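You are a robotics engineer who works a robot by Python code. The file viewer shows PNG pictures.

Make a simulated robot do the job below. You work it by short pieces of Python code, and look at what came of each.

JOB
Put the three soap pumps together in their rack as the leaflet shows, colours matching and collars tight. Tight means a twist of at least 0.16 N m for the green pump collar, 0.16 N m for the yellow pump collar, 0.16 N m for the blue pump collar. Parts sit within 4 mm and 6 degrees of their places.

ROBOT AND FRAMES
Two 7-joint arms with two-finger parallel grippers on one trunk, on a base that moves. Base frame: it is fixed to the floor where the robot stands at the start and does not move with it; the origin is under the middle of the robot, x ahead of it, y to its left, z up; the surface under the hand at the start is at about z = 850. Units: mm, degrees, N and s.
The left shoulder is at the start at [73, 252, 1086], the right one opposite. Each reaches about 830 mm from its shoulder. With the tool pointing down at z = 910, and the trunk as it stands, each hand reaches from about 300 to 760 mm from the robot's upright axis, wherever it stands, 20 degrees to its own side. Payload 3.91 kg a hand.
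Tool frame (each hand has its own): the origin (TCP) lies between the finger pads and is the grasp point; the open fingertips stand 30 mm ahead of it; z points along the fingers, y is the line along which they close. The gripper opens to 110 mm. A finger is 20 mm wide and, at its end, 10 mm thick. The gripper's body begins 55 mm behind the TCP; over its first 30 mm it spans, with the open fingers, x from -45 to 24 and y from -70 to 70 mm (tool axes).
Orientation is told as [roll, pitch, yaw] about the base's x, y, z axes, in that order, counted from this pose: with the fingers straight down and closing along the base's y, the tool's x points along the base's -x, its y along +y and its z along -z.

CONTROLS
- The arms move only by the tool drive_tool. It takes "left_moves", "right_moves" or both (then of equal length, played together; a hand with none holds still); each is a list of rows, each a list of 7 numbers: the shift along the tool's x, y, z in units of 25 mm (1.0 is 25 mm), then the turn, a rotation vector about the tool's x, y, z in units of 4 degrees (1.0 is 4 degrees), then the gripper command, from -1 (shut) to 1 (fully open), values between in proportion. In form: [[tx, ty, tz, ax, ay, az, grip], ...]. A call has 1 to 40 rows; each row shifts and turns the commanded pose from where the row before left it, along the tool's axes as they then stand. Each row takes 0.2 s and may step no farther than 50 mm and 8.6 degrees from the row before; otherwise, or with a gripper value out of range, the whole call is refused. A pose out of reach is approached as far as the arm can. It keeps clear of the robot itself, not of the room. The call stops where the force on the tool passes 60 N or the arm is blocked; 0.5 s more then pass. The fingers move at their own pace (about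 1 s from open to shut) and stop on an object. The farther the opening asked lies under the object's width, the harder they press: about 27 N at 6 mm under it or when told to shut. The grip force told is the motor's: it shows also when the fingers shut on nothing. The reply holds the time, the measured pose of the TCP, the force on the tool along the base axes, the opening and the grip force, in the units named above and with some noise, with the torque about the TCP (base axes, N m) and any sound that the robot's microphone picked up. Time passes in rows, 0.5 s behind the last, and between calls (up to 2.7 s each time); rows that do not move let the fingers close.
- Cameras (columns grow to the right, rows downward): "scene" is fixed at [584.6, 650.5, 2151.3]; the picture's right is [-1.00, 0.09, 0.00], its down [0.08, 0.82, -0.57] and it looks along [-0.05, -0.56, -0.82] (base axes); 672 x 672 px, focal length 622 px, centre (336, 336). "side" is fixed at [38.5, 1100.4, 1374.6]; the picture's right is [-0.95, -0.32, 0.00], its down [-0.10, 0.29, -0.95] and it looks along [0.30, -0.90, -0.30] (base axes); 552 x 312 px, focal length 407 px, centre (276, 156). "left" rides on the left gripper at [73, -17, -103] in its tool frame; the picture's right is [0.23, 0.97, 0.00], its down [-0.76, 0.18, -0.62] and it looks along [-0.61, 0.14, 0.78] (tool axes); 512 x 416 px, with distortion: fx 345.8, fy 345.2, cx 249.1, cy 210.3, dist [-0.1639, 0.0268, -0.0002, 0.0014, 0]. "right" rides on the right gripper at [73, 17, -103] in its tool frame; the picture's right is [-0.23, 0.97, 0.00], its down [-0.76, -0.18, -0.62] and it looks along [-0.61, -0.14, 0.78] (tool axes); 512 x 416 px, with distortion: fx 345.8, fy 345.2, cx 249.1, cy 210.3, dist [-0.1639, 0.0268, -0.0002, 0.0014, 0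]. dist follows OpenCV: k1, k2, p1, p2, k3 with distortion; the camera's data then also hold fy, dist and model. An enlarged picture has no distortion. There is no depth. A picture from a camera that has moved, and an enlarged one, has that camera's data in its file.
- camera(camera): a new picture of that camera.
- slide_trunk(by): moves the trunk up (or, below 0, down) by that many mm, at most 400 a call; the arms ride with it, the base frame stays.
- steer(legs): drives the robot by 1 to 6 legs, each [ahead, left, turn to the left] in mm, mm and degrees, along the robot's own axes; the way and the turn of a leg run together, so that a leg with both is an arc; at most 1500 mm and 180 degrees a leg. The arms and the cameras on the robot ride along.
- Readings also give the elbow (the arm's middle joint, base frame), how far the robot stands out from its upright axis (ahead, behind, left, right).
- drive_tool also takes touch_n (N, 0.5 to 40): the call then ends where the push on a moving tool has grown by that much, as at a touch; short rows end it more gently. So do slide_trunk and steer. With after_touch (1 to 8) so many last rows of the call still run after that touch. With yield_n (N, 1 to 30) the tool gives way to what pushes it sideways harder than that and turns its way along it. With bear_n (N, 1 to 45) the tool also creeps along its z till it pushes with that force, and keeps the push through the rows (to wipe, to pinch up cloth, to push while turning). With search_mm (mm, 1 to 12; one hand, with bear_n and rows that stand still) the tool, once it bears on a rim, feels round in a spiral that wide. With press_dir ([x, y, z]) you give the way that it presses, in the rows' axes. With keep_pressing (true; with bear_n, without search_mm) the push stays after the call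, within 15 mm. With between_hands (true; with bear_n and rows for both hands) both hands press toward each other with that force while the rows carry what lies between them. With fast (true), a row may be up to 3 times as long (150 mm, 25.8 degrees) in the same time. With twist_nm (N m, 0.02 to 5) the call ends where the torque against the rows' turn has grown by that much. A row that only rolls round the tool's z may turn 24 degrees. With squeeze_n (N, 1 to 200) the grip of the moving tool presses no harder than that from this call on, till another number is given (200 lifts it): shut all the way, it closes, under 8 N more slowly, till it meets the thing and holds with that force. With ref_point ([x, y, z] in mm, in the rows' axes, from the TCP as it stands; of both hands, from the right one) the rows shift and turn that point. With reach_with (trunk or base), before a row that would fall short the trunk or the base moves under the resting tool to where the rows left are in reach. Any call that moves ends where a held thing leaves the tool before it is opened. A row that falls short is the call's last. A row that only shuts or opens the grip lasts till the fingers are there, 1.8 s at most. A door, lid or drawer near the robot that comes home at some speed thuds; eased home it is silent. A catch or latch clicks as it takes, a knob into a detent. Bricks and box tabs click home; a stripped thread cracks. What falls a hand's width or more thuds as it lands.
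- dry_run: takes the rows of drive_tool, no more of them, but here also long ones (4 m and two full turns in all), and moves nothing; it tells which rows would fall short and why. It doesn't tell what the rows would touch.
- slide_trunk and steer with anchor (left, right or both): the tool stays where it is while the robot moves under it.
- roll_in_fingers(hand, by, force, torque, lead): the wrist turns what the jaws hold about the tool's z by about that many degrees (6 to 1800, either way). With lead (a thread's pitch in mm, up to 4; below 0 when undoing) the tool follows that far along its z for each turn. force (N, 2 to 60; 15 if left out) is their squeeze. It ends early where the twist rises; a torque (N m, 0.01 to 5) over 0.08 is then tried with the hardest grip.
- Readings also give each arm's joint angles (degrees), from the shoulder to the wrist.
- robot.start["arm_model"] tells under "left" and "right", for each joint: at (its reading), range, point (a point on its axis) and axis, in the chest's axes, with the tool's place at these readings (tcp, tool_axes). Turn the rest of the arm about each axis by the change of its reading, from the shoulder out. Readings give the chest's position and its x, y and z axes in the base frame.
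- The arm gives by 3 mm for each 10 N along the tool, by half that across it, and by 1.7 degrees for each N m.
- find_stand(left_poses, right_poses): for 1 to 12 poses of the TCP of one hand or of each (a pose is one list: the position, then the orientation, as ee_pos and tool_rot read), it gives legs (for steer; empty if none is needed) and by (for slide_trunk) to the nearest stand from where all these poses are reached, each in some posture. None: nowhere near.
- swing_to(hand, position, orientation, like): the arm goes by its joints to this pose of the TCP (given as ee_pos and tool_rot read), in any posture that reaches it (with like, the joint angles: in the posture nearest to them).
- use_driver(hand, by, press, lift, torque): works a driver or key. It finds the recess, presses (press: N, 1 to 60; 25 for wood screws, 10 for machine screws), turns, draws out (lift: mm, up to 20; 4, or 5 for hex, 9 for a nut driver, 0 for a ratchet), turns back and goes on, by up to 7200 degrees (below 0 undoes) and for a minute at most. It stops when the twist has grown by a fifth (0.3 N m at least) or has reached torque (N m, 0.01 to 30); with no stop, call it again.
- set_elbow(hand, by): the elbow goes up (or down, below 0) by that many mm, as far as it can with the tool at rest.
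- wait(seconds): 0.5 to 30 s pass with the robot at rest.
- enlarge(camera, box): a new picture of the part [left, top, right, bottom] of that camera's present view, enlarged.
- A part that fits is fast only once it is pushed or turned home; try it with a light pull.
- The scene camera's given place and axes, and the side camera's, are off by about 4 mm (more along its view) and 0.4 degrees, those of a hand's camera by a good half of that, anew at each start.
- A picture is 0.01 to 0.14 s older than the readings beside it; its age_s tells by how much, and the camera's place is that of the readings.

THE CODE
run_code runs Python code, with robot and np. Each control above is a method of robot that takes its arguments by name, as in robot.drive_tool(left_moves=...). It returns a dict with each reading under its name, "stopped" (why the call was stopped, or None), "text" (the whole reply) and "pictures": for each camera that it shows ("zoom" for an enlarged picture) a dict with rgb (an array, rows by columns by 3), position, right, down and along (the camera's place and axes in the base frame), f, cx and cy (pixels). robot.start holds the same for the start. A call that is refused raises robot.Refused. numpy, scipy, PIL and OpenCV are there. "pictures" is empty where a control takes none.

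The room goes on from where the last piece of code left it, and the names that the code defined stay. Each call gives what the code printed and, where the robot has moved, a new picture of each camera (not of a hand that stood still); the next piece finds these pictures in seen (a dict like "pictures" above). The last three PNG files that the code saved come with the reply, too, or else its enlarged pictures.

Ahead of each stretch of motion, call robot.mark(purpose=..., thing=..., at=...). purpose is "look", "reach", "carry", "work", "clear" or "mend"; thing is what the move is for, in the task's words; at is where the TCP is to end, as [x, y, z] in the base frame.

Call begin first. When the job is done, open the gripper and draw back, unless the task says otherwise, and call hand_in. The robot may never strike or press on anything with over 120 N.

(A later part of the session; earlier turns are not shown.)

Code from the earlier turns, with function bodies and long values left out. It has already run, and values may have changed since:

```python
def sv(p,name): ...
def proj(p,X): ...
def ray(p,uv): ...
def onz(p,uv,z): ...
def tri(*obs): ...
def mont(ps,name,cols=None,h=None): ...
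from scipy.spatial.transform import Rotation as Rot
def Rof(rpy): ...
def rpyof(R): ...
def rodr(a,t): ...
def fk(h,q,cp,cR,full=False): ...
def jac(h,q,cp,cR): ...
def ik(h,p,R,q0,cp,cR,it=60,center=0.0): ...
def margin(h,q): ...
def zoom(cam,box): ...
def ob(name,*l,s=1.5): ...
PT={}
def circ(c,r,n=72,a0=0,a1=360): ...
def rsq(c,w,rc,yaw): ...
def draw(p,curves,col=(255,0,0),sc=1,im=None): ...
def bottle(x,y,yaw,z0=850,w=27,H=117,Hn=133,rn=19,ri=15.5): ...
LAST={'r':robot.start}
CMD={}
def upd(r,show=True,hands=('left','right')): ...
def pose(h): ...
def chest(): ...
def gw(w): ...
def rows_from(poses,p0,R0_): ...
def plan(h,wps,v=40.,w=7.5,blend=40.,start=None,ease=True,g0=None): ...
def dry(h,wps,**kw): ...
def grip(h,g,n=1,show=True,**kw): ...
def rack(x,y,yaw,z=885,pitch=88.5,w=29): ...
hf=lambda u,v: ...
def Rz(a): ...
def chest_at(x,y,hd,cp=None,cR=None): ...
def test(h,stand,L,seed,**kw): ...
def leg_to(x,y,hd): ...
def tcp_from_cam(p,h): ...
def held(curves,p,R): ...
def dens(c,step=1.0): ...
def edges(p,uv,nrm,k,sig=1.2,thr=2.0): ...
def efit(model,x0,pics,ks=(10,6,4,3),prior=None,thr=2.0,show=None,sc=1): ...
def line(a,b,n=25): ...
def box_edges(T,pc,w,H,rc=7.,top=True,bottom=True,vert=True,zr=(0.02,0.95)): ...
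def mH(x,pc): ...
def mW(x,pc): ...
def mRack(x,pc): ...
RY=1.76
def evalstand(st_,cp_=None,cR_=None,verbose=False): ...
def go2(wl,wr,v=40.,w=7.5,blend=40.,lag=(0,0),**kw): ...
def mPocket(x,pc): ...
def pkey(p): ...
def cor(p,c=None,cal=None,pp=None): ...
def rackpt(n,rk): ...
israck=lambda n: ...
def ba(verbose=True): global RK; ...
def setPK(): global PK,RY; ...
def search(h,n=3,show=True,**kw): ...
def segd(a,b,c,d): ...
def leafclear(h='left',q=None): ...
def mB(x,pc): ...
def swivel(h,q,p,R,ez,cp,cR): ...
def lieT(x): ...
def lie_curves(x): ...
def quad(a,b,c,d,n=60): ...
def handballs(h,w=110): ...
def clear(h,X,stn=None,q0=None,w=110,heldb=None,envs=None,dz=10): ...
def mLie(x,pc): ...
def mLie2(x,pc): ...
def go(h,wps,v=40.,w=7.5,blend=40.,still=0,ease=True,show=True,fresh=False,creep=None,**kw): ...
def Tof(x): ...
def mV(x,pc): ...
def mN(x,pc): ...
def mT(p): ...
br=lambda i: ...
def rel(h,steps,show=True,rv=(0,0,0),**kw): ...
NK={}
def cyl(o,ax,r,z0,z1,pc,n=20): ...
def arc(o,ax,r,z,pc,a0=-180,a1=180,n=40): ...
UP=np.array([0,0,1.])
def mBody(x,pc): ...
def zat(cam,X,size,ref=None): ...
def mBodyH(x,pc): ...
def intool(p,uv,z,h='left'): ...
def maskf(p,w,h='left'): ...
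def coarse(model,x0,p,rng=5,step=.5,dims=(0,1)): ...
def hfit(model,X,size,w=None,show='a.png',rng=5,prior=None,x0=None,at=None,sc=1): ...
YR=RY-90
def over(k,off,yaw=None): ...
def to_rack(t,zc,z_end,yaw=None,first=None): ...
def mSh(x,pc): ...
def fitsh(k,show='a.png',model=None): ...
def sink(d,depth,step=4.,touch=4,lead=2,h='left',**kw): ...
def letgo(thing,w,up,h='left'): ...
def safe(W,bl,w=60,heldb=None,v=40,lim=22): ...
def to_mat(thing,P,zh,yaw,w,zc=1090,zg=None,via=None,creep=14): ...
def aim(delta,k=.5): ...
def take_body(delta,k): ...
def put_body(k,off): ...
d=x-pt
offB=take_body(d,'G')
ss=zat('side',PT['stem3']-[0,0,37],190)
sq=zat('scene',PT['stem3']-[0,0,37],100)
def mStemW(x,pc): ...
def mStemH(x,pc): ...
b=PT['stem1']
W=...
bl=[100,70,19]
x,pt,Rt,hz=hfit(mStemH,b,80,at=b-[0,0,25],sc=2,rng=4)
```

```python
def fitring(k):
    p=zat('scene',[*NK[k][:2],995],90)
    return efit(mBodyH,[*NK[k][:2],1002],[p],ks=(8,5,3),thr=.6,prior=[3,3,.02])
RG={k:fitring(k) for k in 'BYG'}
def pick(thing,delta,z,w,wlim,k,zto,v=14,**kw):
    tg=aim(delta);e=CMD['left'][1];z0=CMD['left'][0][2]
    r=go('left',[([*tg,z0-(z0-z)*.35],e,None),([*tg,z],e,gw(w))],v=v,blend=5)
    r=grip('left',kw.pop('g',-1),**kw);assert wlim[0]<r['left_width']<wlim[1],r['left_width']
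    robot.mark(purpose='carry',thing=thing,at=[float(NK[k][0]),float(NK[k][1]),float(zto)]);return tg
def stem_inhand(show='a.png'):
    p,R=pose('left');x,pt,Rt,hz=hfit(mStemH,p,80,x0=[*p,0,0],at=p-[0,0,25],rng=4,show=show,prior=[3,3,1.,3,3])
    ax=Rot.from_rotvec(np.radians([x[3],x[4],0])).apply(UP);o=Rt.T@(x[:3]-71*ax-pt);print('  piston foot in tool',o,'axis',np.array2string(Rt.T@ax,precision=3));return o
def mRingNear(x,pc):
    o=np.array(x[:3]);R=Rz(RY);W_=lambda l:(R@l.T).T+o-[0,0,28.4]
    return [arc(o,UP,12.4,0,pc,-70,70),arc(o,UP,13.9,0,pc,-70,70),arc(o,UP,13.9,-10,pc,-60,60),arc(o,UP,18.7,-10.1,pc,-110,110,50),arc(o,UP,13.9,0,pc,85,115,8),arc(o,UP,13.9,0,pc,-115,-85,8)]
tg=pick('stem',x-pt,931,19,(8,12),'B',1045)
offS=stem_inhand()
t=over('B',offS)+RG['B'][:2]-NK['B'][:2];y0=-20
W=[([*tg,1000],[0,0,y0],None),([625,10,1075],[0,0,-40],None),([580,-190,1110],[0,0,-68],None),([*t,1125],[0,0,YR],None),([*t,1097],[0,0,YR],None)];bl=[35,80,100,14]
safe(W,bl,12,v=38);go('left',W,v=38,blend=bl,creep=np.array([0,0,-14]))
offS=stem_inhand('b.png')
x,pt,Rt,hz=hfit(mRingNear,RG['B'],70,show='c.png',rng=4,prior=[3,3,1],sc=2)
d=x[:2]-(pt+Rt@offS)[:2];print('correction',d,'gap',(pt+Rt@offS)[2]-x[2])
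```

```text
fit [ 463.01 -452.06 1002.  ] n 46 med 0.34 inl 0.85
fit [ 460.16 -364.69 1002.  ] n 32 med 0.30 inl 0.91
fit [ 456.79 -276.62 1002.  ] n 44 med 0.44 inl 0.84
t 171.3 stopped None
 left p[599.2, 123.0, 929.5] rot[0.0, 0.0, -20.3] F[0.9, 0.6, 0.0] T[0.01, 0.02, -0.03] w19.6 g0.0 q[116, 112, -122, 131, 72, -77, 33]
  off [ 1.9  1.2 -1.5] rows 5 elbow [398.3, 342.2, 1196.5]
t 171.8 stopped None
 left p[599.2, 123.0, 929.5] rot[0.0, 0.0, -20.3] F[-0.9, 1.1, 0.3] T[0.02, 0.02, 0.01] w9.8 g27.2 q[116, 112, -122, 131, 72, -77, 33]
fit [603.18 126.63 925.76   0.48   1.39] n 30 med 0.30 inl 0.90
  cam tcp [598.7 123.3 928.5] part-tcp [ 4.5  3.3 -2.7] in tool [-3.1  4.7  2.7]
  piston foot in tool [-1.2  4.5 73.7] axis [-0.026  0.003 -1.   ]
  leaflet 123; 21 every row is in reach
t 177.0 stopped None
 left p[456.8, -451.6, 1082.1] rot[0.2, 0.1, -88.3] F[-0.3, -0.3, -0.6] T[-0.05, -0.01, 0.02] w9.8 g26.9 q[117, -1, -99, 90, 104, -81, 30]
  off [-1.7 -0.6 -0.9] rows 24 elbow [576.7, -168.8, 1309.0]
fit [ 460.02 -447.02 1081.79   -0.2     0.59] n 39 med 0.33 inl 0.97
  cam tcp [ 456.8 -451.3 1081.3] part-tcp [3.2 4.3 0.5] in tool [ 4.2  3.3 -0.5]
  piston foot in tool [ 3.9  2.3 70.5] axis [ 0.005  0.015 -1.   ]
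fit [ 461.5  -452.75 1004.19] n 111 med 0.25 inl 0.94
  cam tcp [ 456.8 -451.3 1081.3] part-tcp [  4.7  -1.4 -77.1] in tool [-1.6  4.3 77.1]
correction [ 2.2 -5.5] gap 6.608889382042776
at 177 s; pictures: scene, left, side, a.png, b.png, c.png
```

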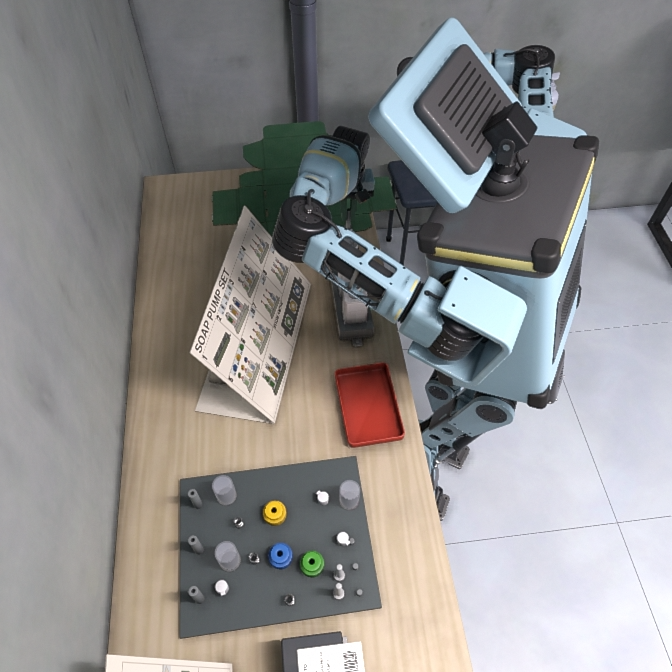

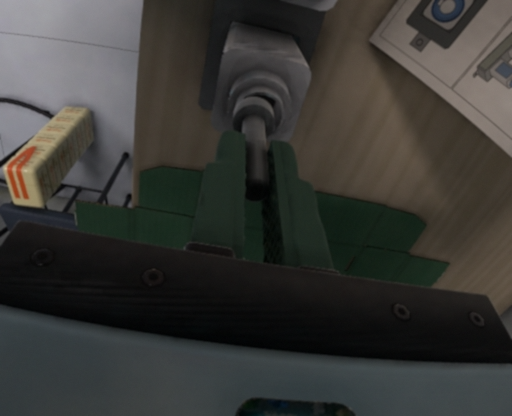

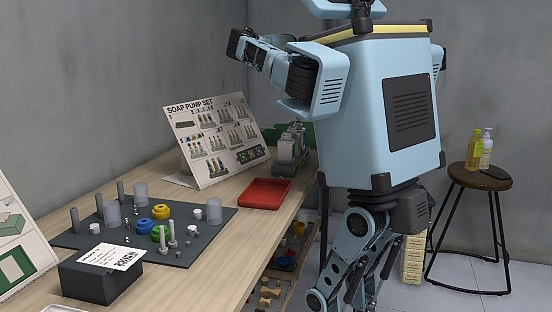

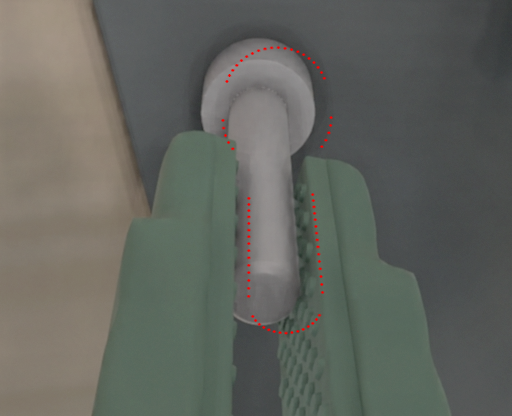

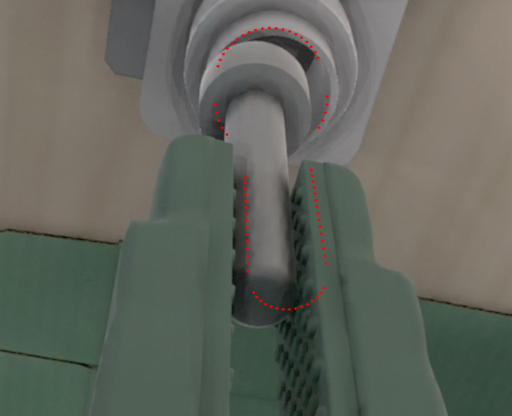

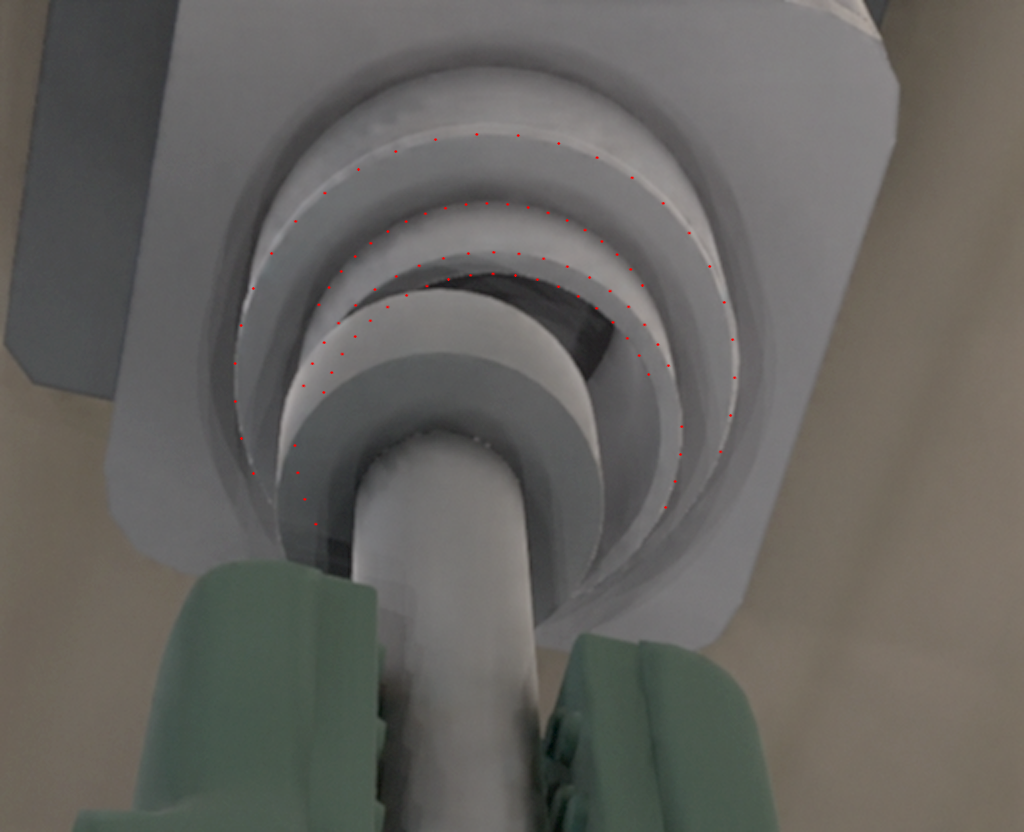

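```python
def toolmodel(p,parts):
    """part held between the pads: x=(tool x, tool z of its top, lean about y)"""
    pt,Rt=tcp_from_cam(p,'left')
    def m(x,pc):
        ax=Rt@np.array([np.sin(np.radians(x[2])),0,-np.cos(np.radians(x[2]))]);o=pt+Rt@np.array([x[0],x[3] if len(x)>3 else 0,x[1]]);return parts(o,ax,pc)
    return m
def stem_parts(o,ax,pc):
    return cyl(o,ax,5.5,-33,-48,pc,15)+[arc(o,ax,10.6,-70.5,pc,-70,70),arc(o,ax,10.6,-60,pc,-110,110,60),arc(o,ax,5.5,-59.6,pc,-60,60,20),arc(o,ax,5.35,-.9,pc,140,220,25)]
def stem_inhand(show='a.png',z0=-1):
    p,R=pose('left');hz=zat('left',p-[0,0,30],80);m=toolmodel(hz,stem_parts)
    x=coarse(m,[0,z0,0,0],hz,4,.4,dims=(0,1));x=efit(m,x,[hz],show=show,ks=(6,4,3),thr=.6,prior=[3,1.5,1.5,.3],sc=2)
    o=np.array([x[0],x[3],x[1]])-71*np.array([np.sin(np.radians(x[2])),0,-np.cos(np.radians(x[2]))]);print('  piston foot in tool',o);return o
def mTop(x,pc):
    return mRingNear(x,pc)+mSh([x[3],x[4],x[2]-28.3,x[5]],pc)
def fittop(k,show='c.png',model=mTop):
    x0=[*RG[k],*NK[k][:2],RY];hz=zat('left',[*NK[k][:2],985],110);maskf(hz,LAST['r']['left_width']);pt,Rt=tcp_from_cam(hz,'left')
    xs=coarse(mSh,[*NK[k][:2],973.7,RY],hz,4);xs=efit(mSh,xs,[hz],ks=(8,5,3),thr=.6,prior=[3,3,1.5,1])
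    x=efit(model,[*(RG[k][:2]+xs[:2]-NK[k][:2]),xs[2]+28.3,xs[0],xs[1],xs[3]],[hz],ks=(4,3),thr=.6,prior=[1,1,1,1,1,1],show=show,sc=2)
    return x,pt,Rt
offS=stem_inhand('b.png')
x,pt,Rt=fittop('B')
d=x[:2]-(pt+Rt@offS)[:2];print('correction',d,'gap',(pt+Rt@offS)[2]-x[2])
```

```text
fit [ 0.92 -1.08 -0.02 -0.03] n 101 med 0.25 inl 0.93
  piston foot in tool [ 0.9 -0.  69.9]
fit [ 462.43 -453.75  974.8     2.11] n 194 med 0.30 inl 0.99
fit [ 461.66 -452.95 1003.55  462.42 -453.67    2.08] n 277 med 0.20 inl 0.96
correction [ 4.6 -2.6] gap 7.820011199864439
at 177 s; pictures: b.png, c.png
```

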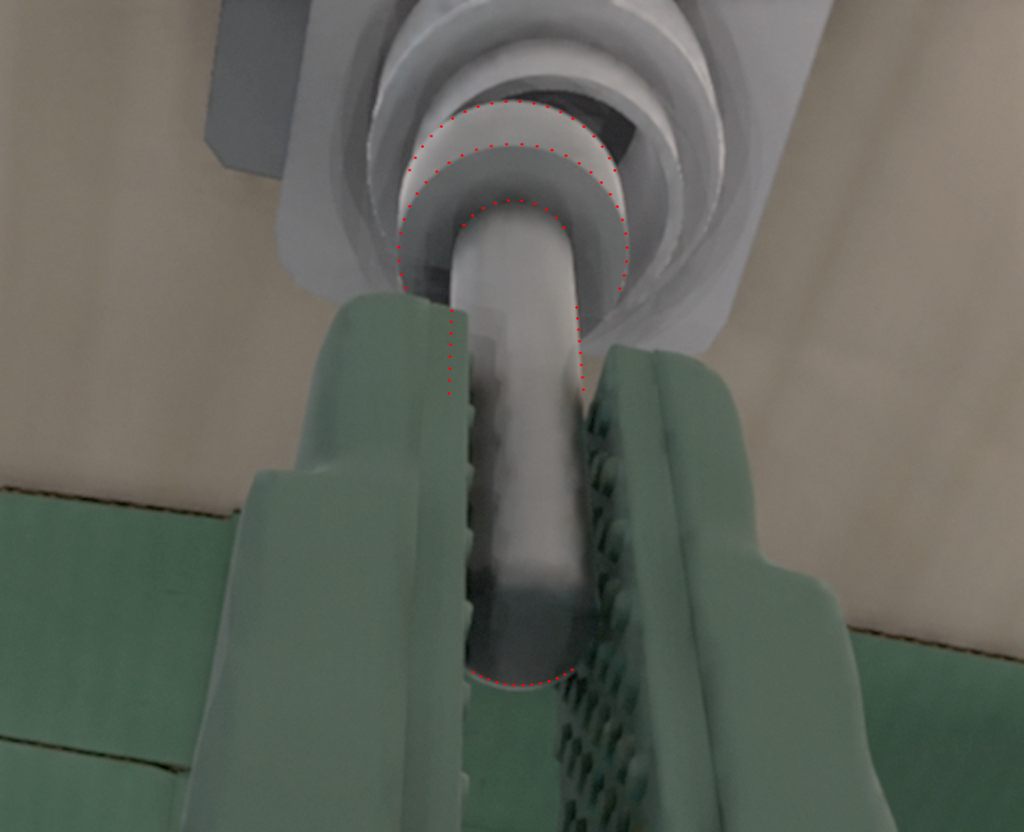

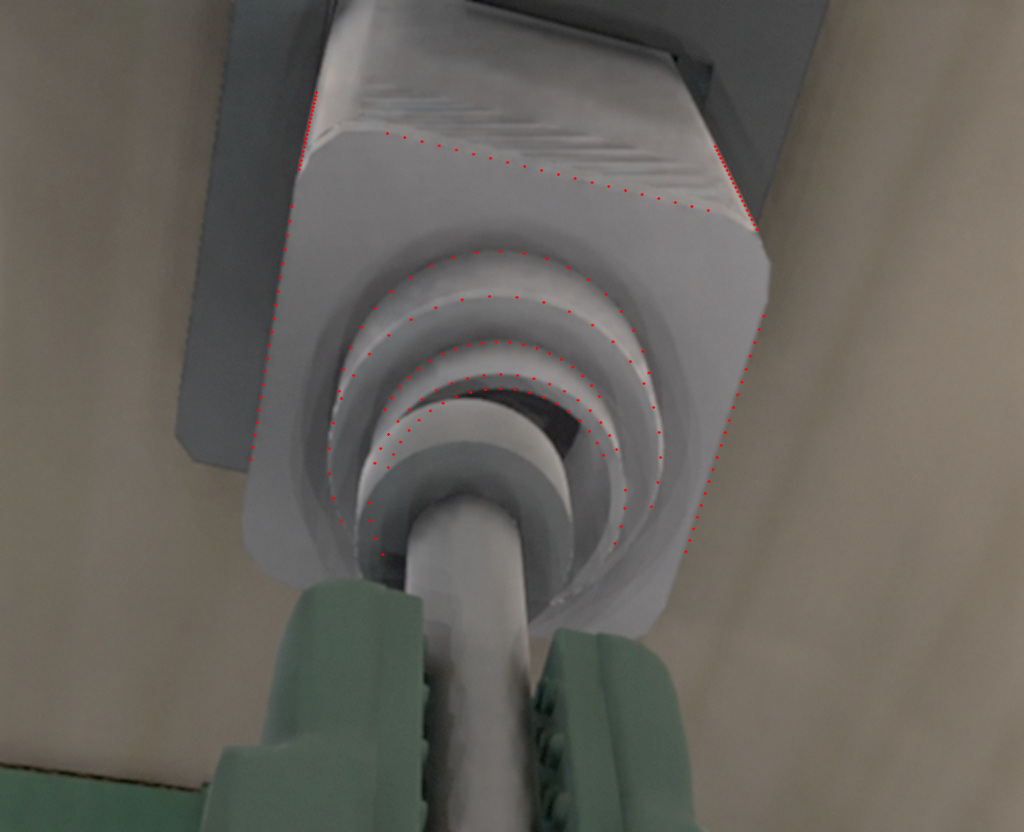

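```python
dd=aim(d)-CMD['left'][0][:2]
r=sink(dd,45,lead=3,touch=3)
hz=zat('left',[*NK['B'][:2],1005],80);sz=zat('side',[*NK['B'][:2],1000],200);mont([br(hz['rgb']),br(sz['rgb'])],'a.png')
```

```text
t 180.0 stopped stopped in row 12 (left hand): the force on the tool changed by as much as was asked; the commanded pose now lies on the row's line, as far along as the tool got
 left p[461.5, -453.5, 1045.2] rot[0.2, 0.1, -88.3] F[-0.1, 0.0, 0.4] T[0.04, 0.03, 0.0] w9.8 g26.9 q[115, -1, -102, 89, 102, -78, 30]
  sank 36.9
at 180 s; pictures: scene, left, side, a.png
```

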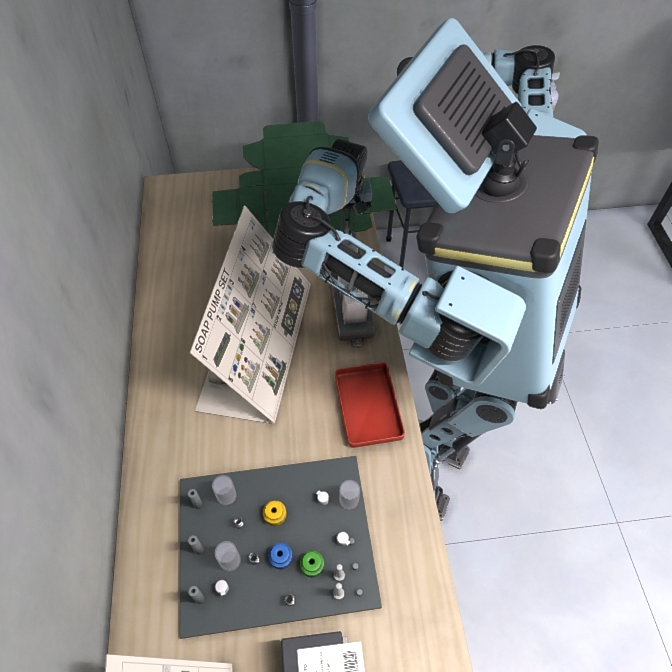

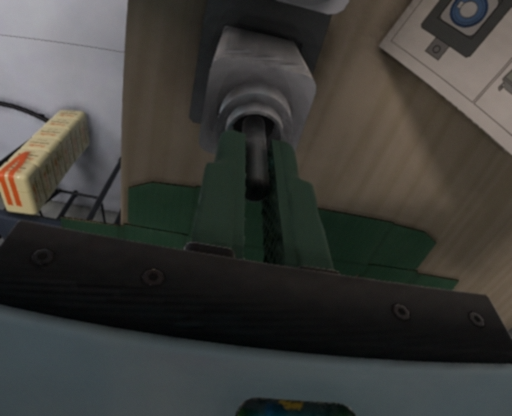

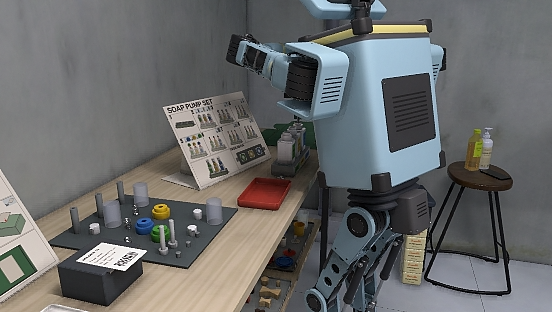

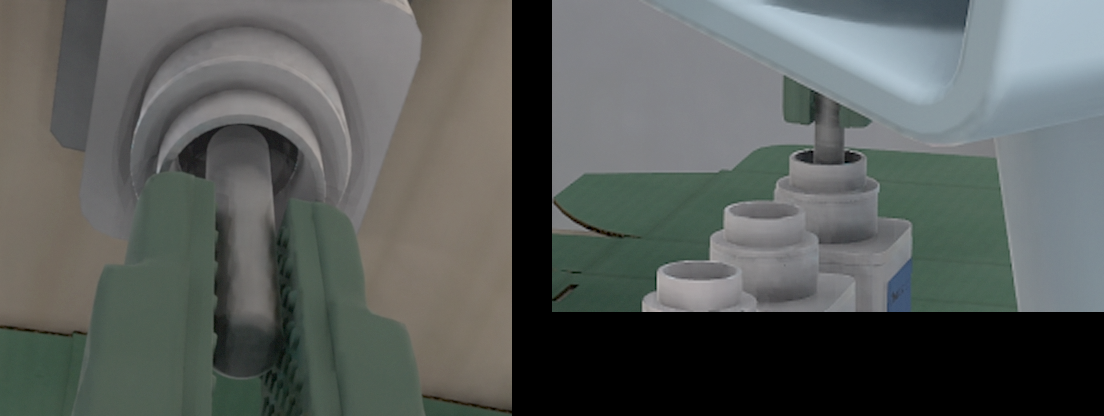

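```python
def to_near(thing,P,zh,yaw,w,zg,zc=1095,creep=14):
    robot.mark(purpose='reach',thing=thing,at=[float(P[0]),float(P[1]),float(zg)])
    y0=CMD['left'][1][2];f=lambda s:[0,0,y0+(yaw-y0)*s];g=gw(w);z0=max(zc,CMD['left'][0][2])
    W=[([585,-170,z0],f(.3),g),([635,50,z0-20],f(.6),g),([P[0],P[1],zh+creep+45],f(1),g),([P[0],P[1],zh+creep],f(1),g)];bl=[100,100,22]
    safe(W,bl,w);return go('left',W,blend=bl,creep=np.array([0,0,-creep]))
letgo('stem',26,52)
b=PT['stem2'];to_near('stem',b,978,50,26,931)
x,pt,Rt,hz=hfit(mStemH,b,90,at=b-[0,0,25],sc=2,rng=4);print(b)
mont([br(zat('scene',[*NK['Y'][:2],1000],260)['rgb']),br(zat('side',[*NK['Y'][:2],1000],220)['rgb'])],'b.png')
```

```text
let go [461.9, -454.5, 1097.0] None 25.8
  leaflet 125; 24 every row is in reach
t 187.2 stopped None
 left p[553.3, 345.5, 976.6] rot[0.1, 0.1, 50.3] F[0.7, 0.8, -0.3] T[0.0, 0.01, 0.01] w25.8 g0.1 q[115, 139, -103, 112, 80, -88, 55]
  off [-0.3  1.2 -1.4] rows 27 elbow [246.1, 340.6, 1180.5]
fit [553.58 343.52 931.61] n 117 med 0.22 inl 1.00
  cam tcp [552.6 344.3 976.3] part-tcp [  0.9  -0.8 -44.7] in tool [-0.1 -1.3 44.7]
[553.6 344.3 929.9]
at 187 s; pictures: scene, left, side, a.png, b.png
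```

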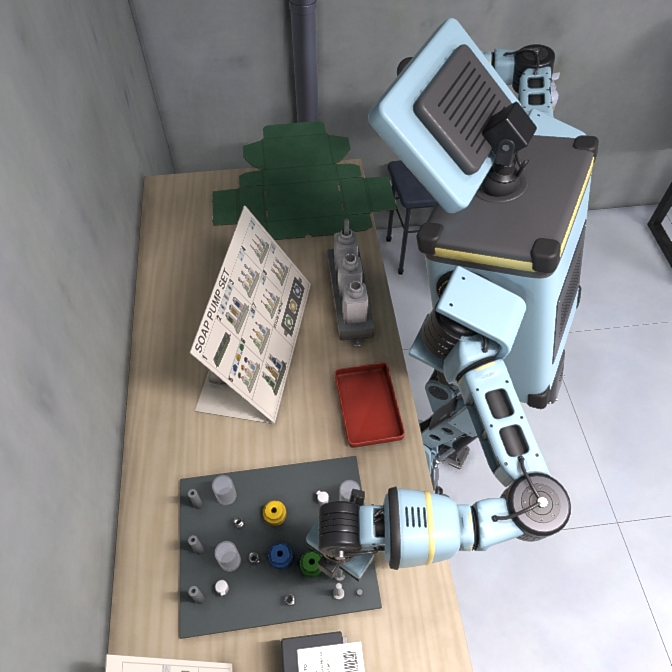

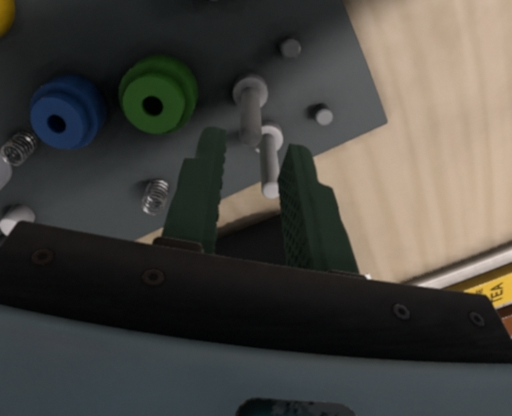

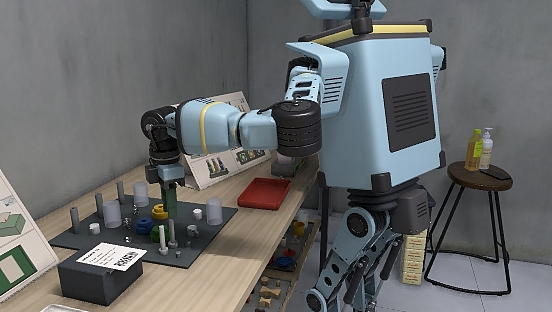

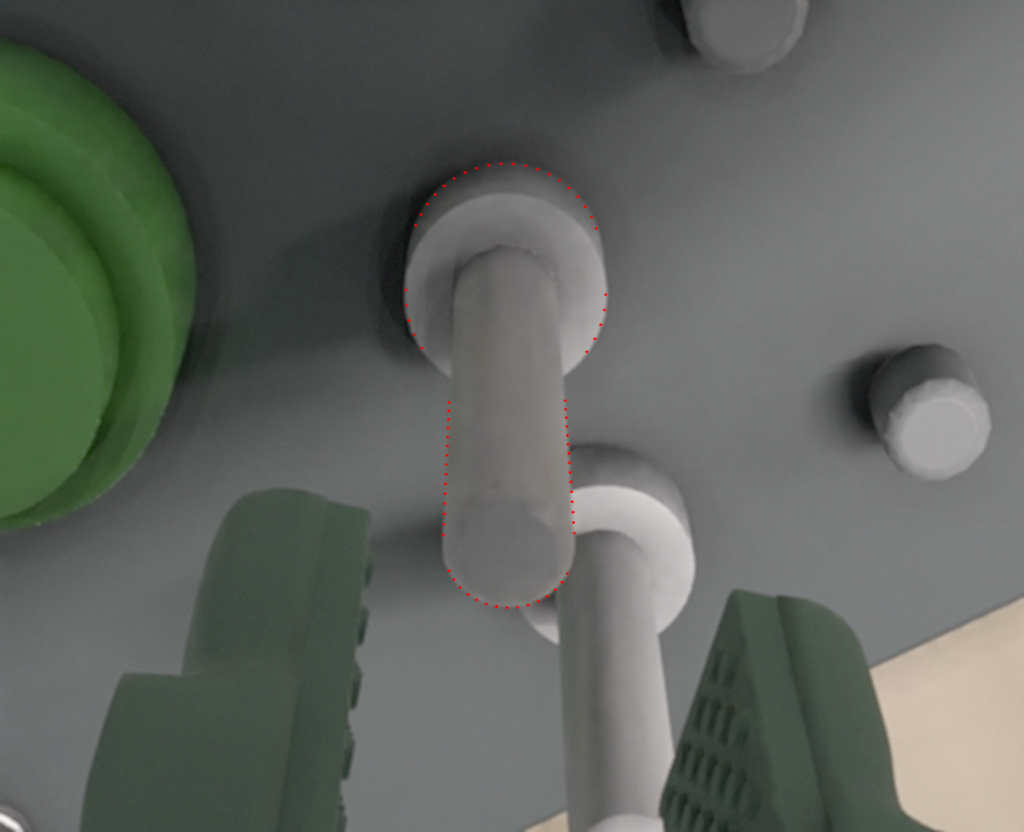

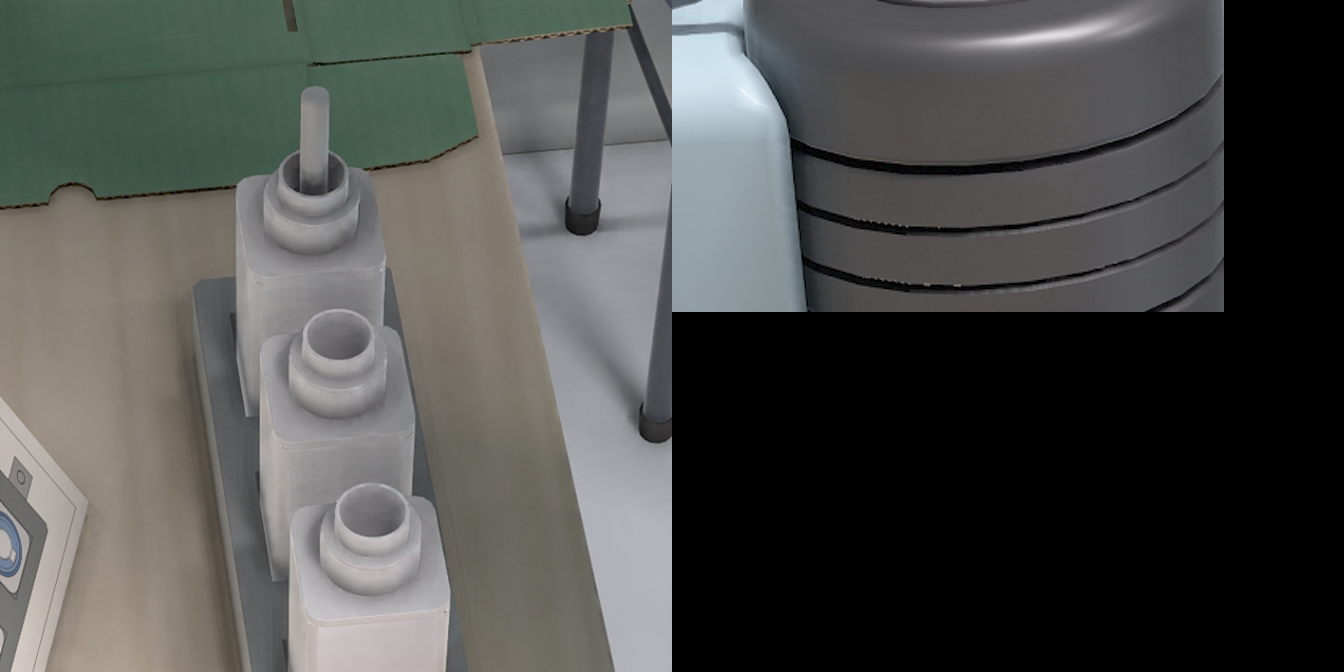

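```python
def carry(tg,zl,t,zc,zh,w,heldb=None,yaw=None,v=38,creep=14):
    yaw=YR if yaw is None else yaw;y0=CMD['left'][1][2];f=lambda s:[0,0,y0+(yaw-y0)*s]
    W=[([*tg,zl],f(0),None),([max(635,min(tg[0]-60,670)),40,zc-20],f(.4),None),([580,-180,zc],f(.75),None),([*t,zc],f(1),None),([*t,zh+creep],f(1),None)]
    bl=[min(35,(zl-CMD['left'][0][2])/2),100,100,min(20,(zc-zh-creep)/2)]
    safe(W,bl,w,heldb,v=v);r=go('left',W,v=v,blend=bl,creep=np.array([0,0,-creep]));assert r['stopped'] is None;return r
def stem_to(k,delta):
    tg=pick('stem',delta,931,19,(8,12),k,1045)
    off=stem_inhand('a.png');assert abs(off[0])<4 and abs(off[1])<1
    t=over(k,off)+RG[k][:2]-NK[k][:2]
    carry(tg,1030,t,1130,1083,12)
    off=stem_inhand('b.png');x,pt,Rt=fittop(k);d=x[:2]-(pt+Rt@off)[:2];print('correction',d,'gap',(pt+Rt@off)[2]-x[2]);return d
d=stem_to('Y',x-pt)
```

```text
t 188.5 stopped None
 left p[553.5, 347.5, 930.5] rot[0.1, 0.2, 50.2] F[-0.2, 0.6, -0.3] T[-0.01, 0.03, -0.02] w18.7 g0.0 q[118, 138, -112, 110, 76, -83, 55]
  off [-0.9  3.4 -0.5] rows 5 elbow [249.2, 343.5, 1168.3]
t 189.1 stopped None
 left p[553.2, 344.5, 930.4] rot[0.1, 0.1, 50.2] F[-0.2, -1.2, 0.0] T[-0.01, 0.0, -0.02] w9.6 g26.3 q[118, 138, -112, 110, 76, -83, 55]
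fit [ 2.02 -2.36  0.92 -0.21] n 121 med 0.38 inl 0.96
  piston foot in tool [ 0.9 -0.2 68.6]
  leaflet 143; 26 every row is in reach
t 195.3 stopped None
 left p[460.8, -364.2, 1085.1] rot[-0.2, 0.0, -88.3] F[0.4, 0.1, -0.3] T[0.03, -0.04, -0.01] w9.6 g27.0 q[109, 14, -89, 110, 96, -91, 39]
  off [0.4 1.3 2.1] rows 29 elbow [621.0, -100.2, 1265.7]
fit [-0.02  0.18 -0.18  0.01] n 107 med 0.23 inl 0.92
  piston foot in tool [ 0.2  0.  71.2]
fit [ 458.86 -365.83  974.5     1.62] n 174 med 0.25 inl 0.94
fit [ 458.83 -365.58 1002.98  458.85 -365.81    1.55] n 297 med 0.23 inl 0.93
correction [-0.6 -1.3] gap 9.360417924419039
at 195 s; pictures: scene, left, side, a.png, b.png, c.png
```

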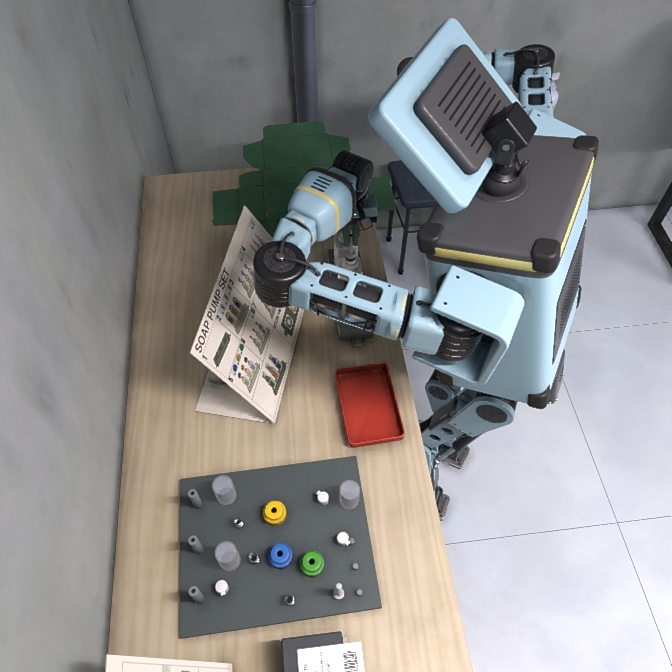

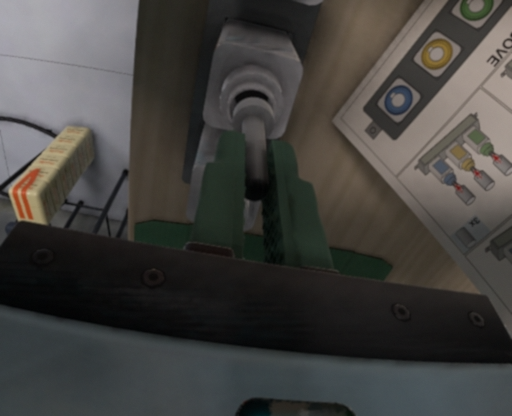

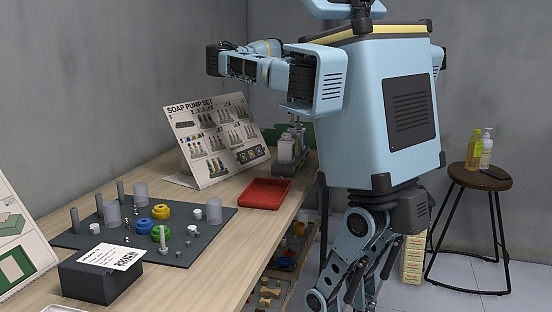

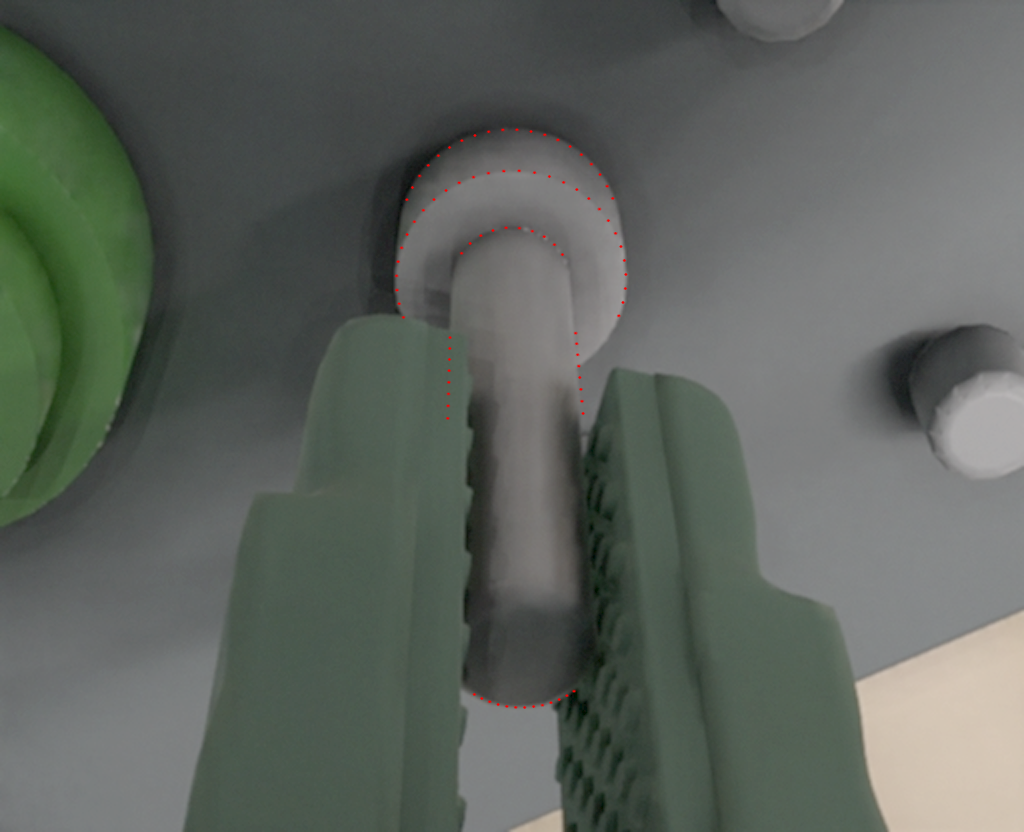

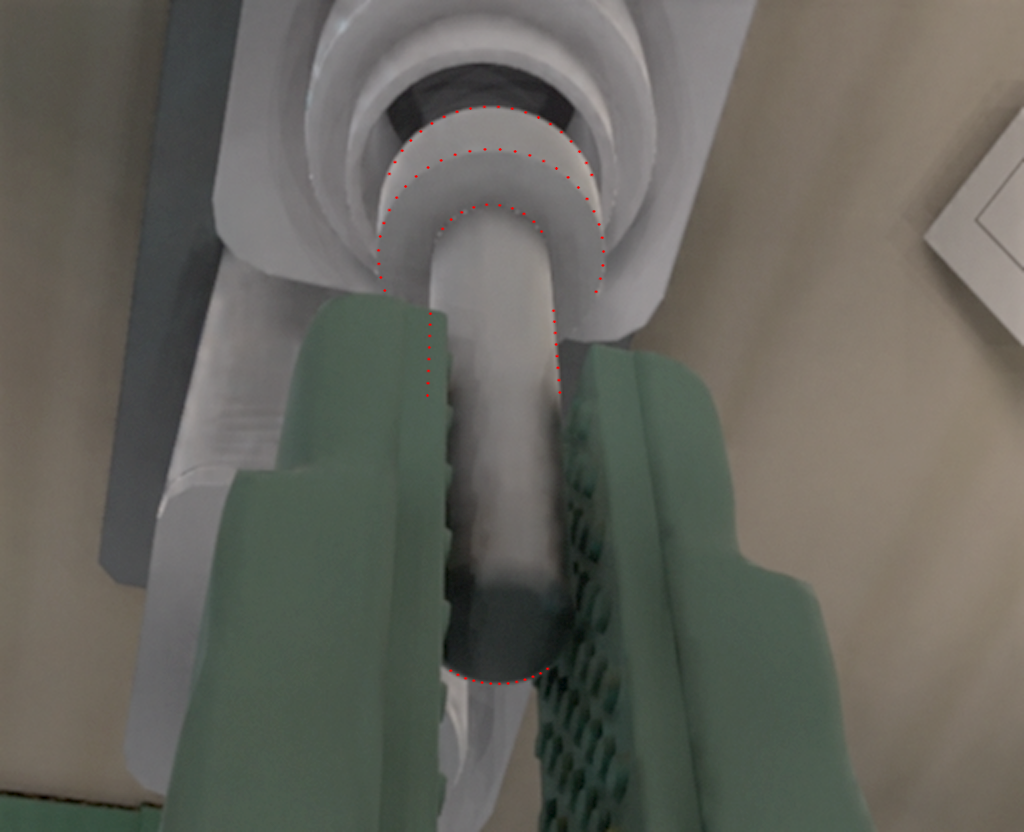

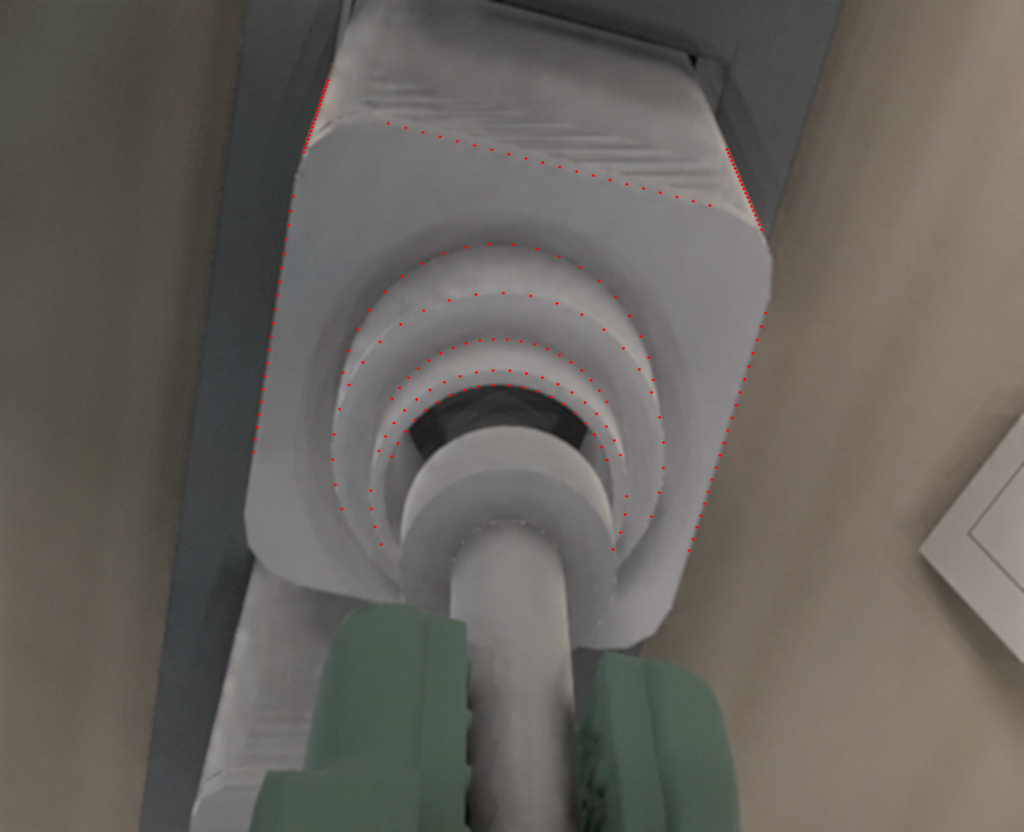

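```python
r=sink(aim(d)-CMD['left'][0][:2],45,touch=3);assert 1041<pose('left')[0][2]<1049
letgo('stem',26,52)
b=PT['stem3'];to_near('stem',b,978,15,26,931)
x,pt,Rt,hz=hfit(mStemH,b,90,at=b-[0,0,25],sc=1,rng=4,show='d.png');print(b);dl=x-pt
assert np.abs(dl[:2]).max()<4.5 and 42<-dl[2]<51 and np.linalg.norm(x-b)<3.5
d=stem_to('G',dl)
```

```text
t 198.2 stopped stopped in row 12 (left hand): the force on the tool changed by as much as was asked; the commanded pose now lies on the row's line, as far along as the tool got
 left p[460.6, -364.4, 1046.6] rot[-0.2, 0.0, -88.3] F[0.5, -0.2, 0.6] T[-0.01, 0.0, -0.03] w9.6 g27.1 q[105, 14, -92, 111, 92, -88, 39]
  sank 38.5
let go [460.4, -363.6, 1098.0] None 25.9
  leaflet 122; 23 every row is in reach
t 205.1 stopped None
 left p[558.7, 379.9, 976.8] rot[0.1, 0.1, 14.8] F[0.4, -0.4, -0.4] T[0.01, -0.02, 0.0] w25.9 g0.0 q[110, 137, -102, 105, 83, -84, 15]
  off [ 0.7  2.  -1.2] rows 26 elbow [253.8, 349.9, 1201.2]
fit [558.88 378.93 930.26] n 106 med 0.19 inl 0.99
  cam tcp [559.1 379.1 976.6] part-tcp [ -0.3  -0.1 -46.4] in tool [ 0.3 -0.1 46.4]
[558.  377.9 929.8]
t 206.4 stopped None
 left p[559.7, 376.0, 930.9] rot[0.0, -0.1, 15.1] F[-0.3, -0.4, -0.3] T[0.03, -0.01, -0.01] w19.6 g0.1 q[113, 136, -111, 103, 80, -78, 15]
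  off [ 1.6 -2.8 -0.1] rows 5 elbow [259.7, 351.3, 1186.4]
t 207.0 stopped None
 left p[559.8, 375.9, 931.0] rot[0.0, -0.1, 15.1] F[0.2, 0.4, 0.1] T[0.0, -0.01, 0.02] w10.3 g27.7 q[113, 136, -111, 103, 80, -78, 15]
fit [ 2.56 -2.49  1.   -0.58] n 122 med 0.29 inl 0.93
  piston foot in tool [ 1.3 -0.6 68.5]
  leaflet 141; 24 every row is in reach
t 212.9 stopped None
 left p[457.0, -278.8, 1083.1] rot[0.3, 0.0, -88.0] F[-0.4, 0.3, 0.7] T[0.01, -0.03, 0.02] w10.2 g26.8 q[107, 26, -86, 128, 96, -93, 45]
  off [-0.4 -0.9  0.1] rows 27 elbow [648.2, -33.6, 1256.5]
fit [ 1.24 -1.1   0.15 -0.3 ] n 104 med 0.23 inl 0.89
  piston foot in tool [ 1.  -0.3 69.9]
fit [ 456.78 -276.81  974.37    1.42] n 174 med 0.19 inl 0.98
fit [ 456.62 -276.14 1002.75  456.77 -276.78    1.39] n 271 med 0.24 inl 0.96
correction [-0.7  0.1] gap 10.54474058656831
at 213 s; pictures: scene, left, side, a.png, b.png, c.png
```

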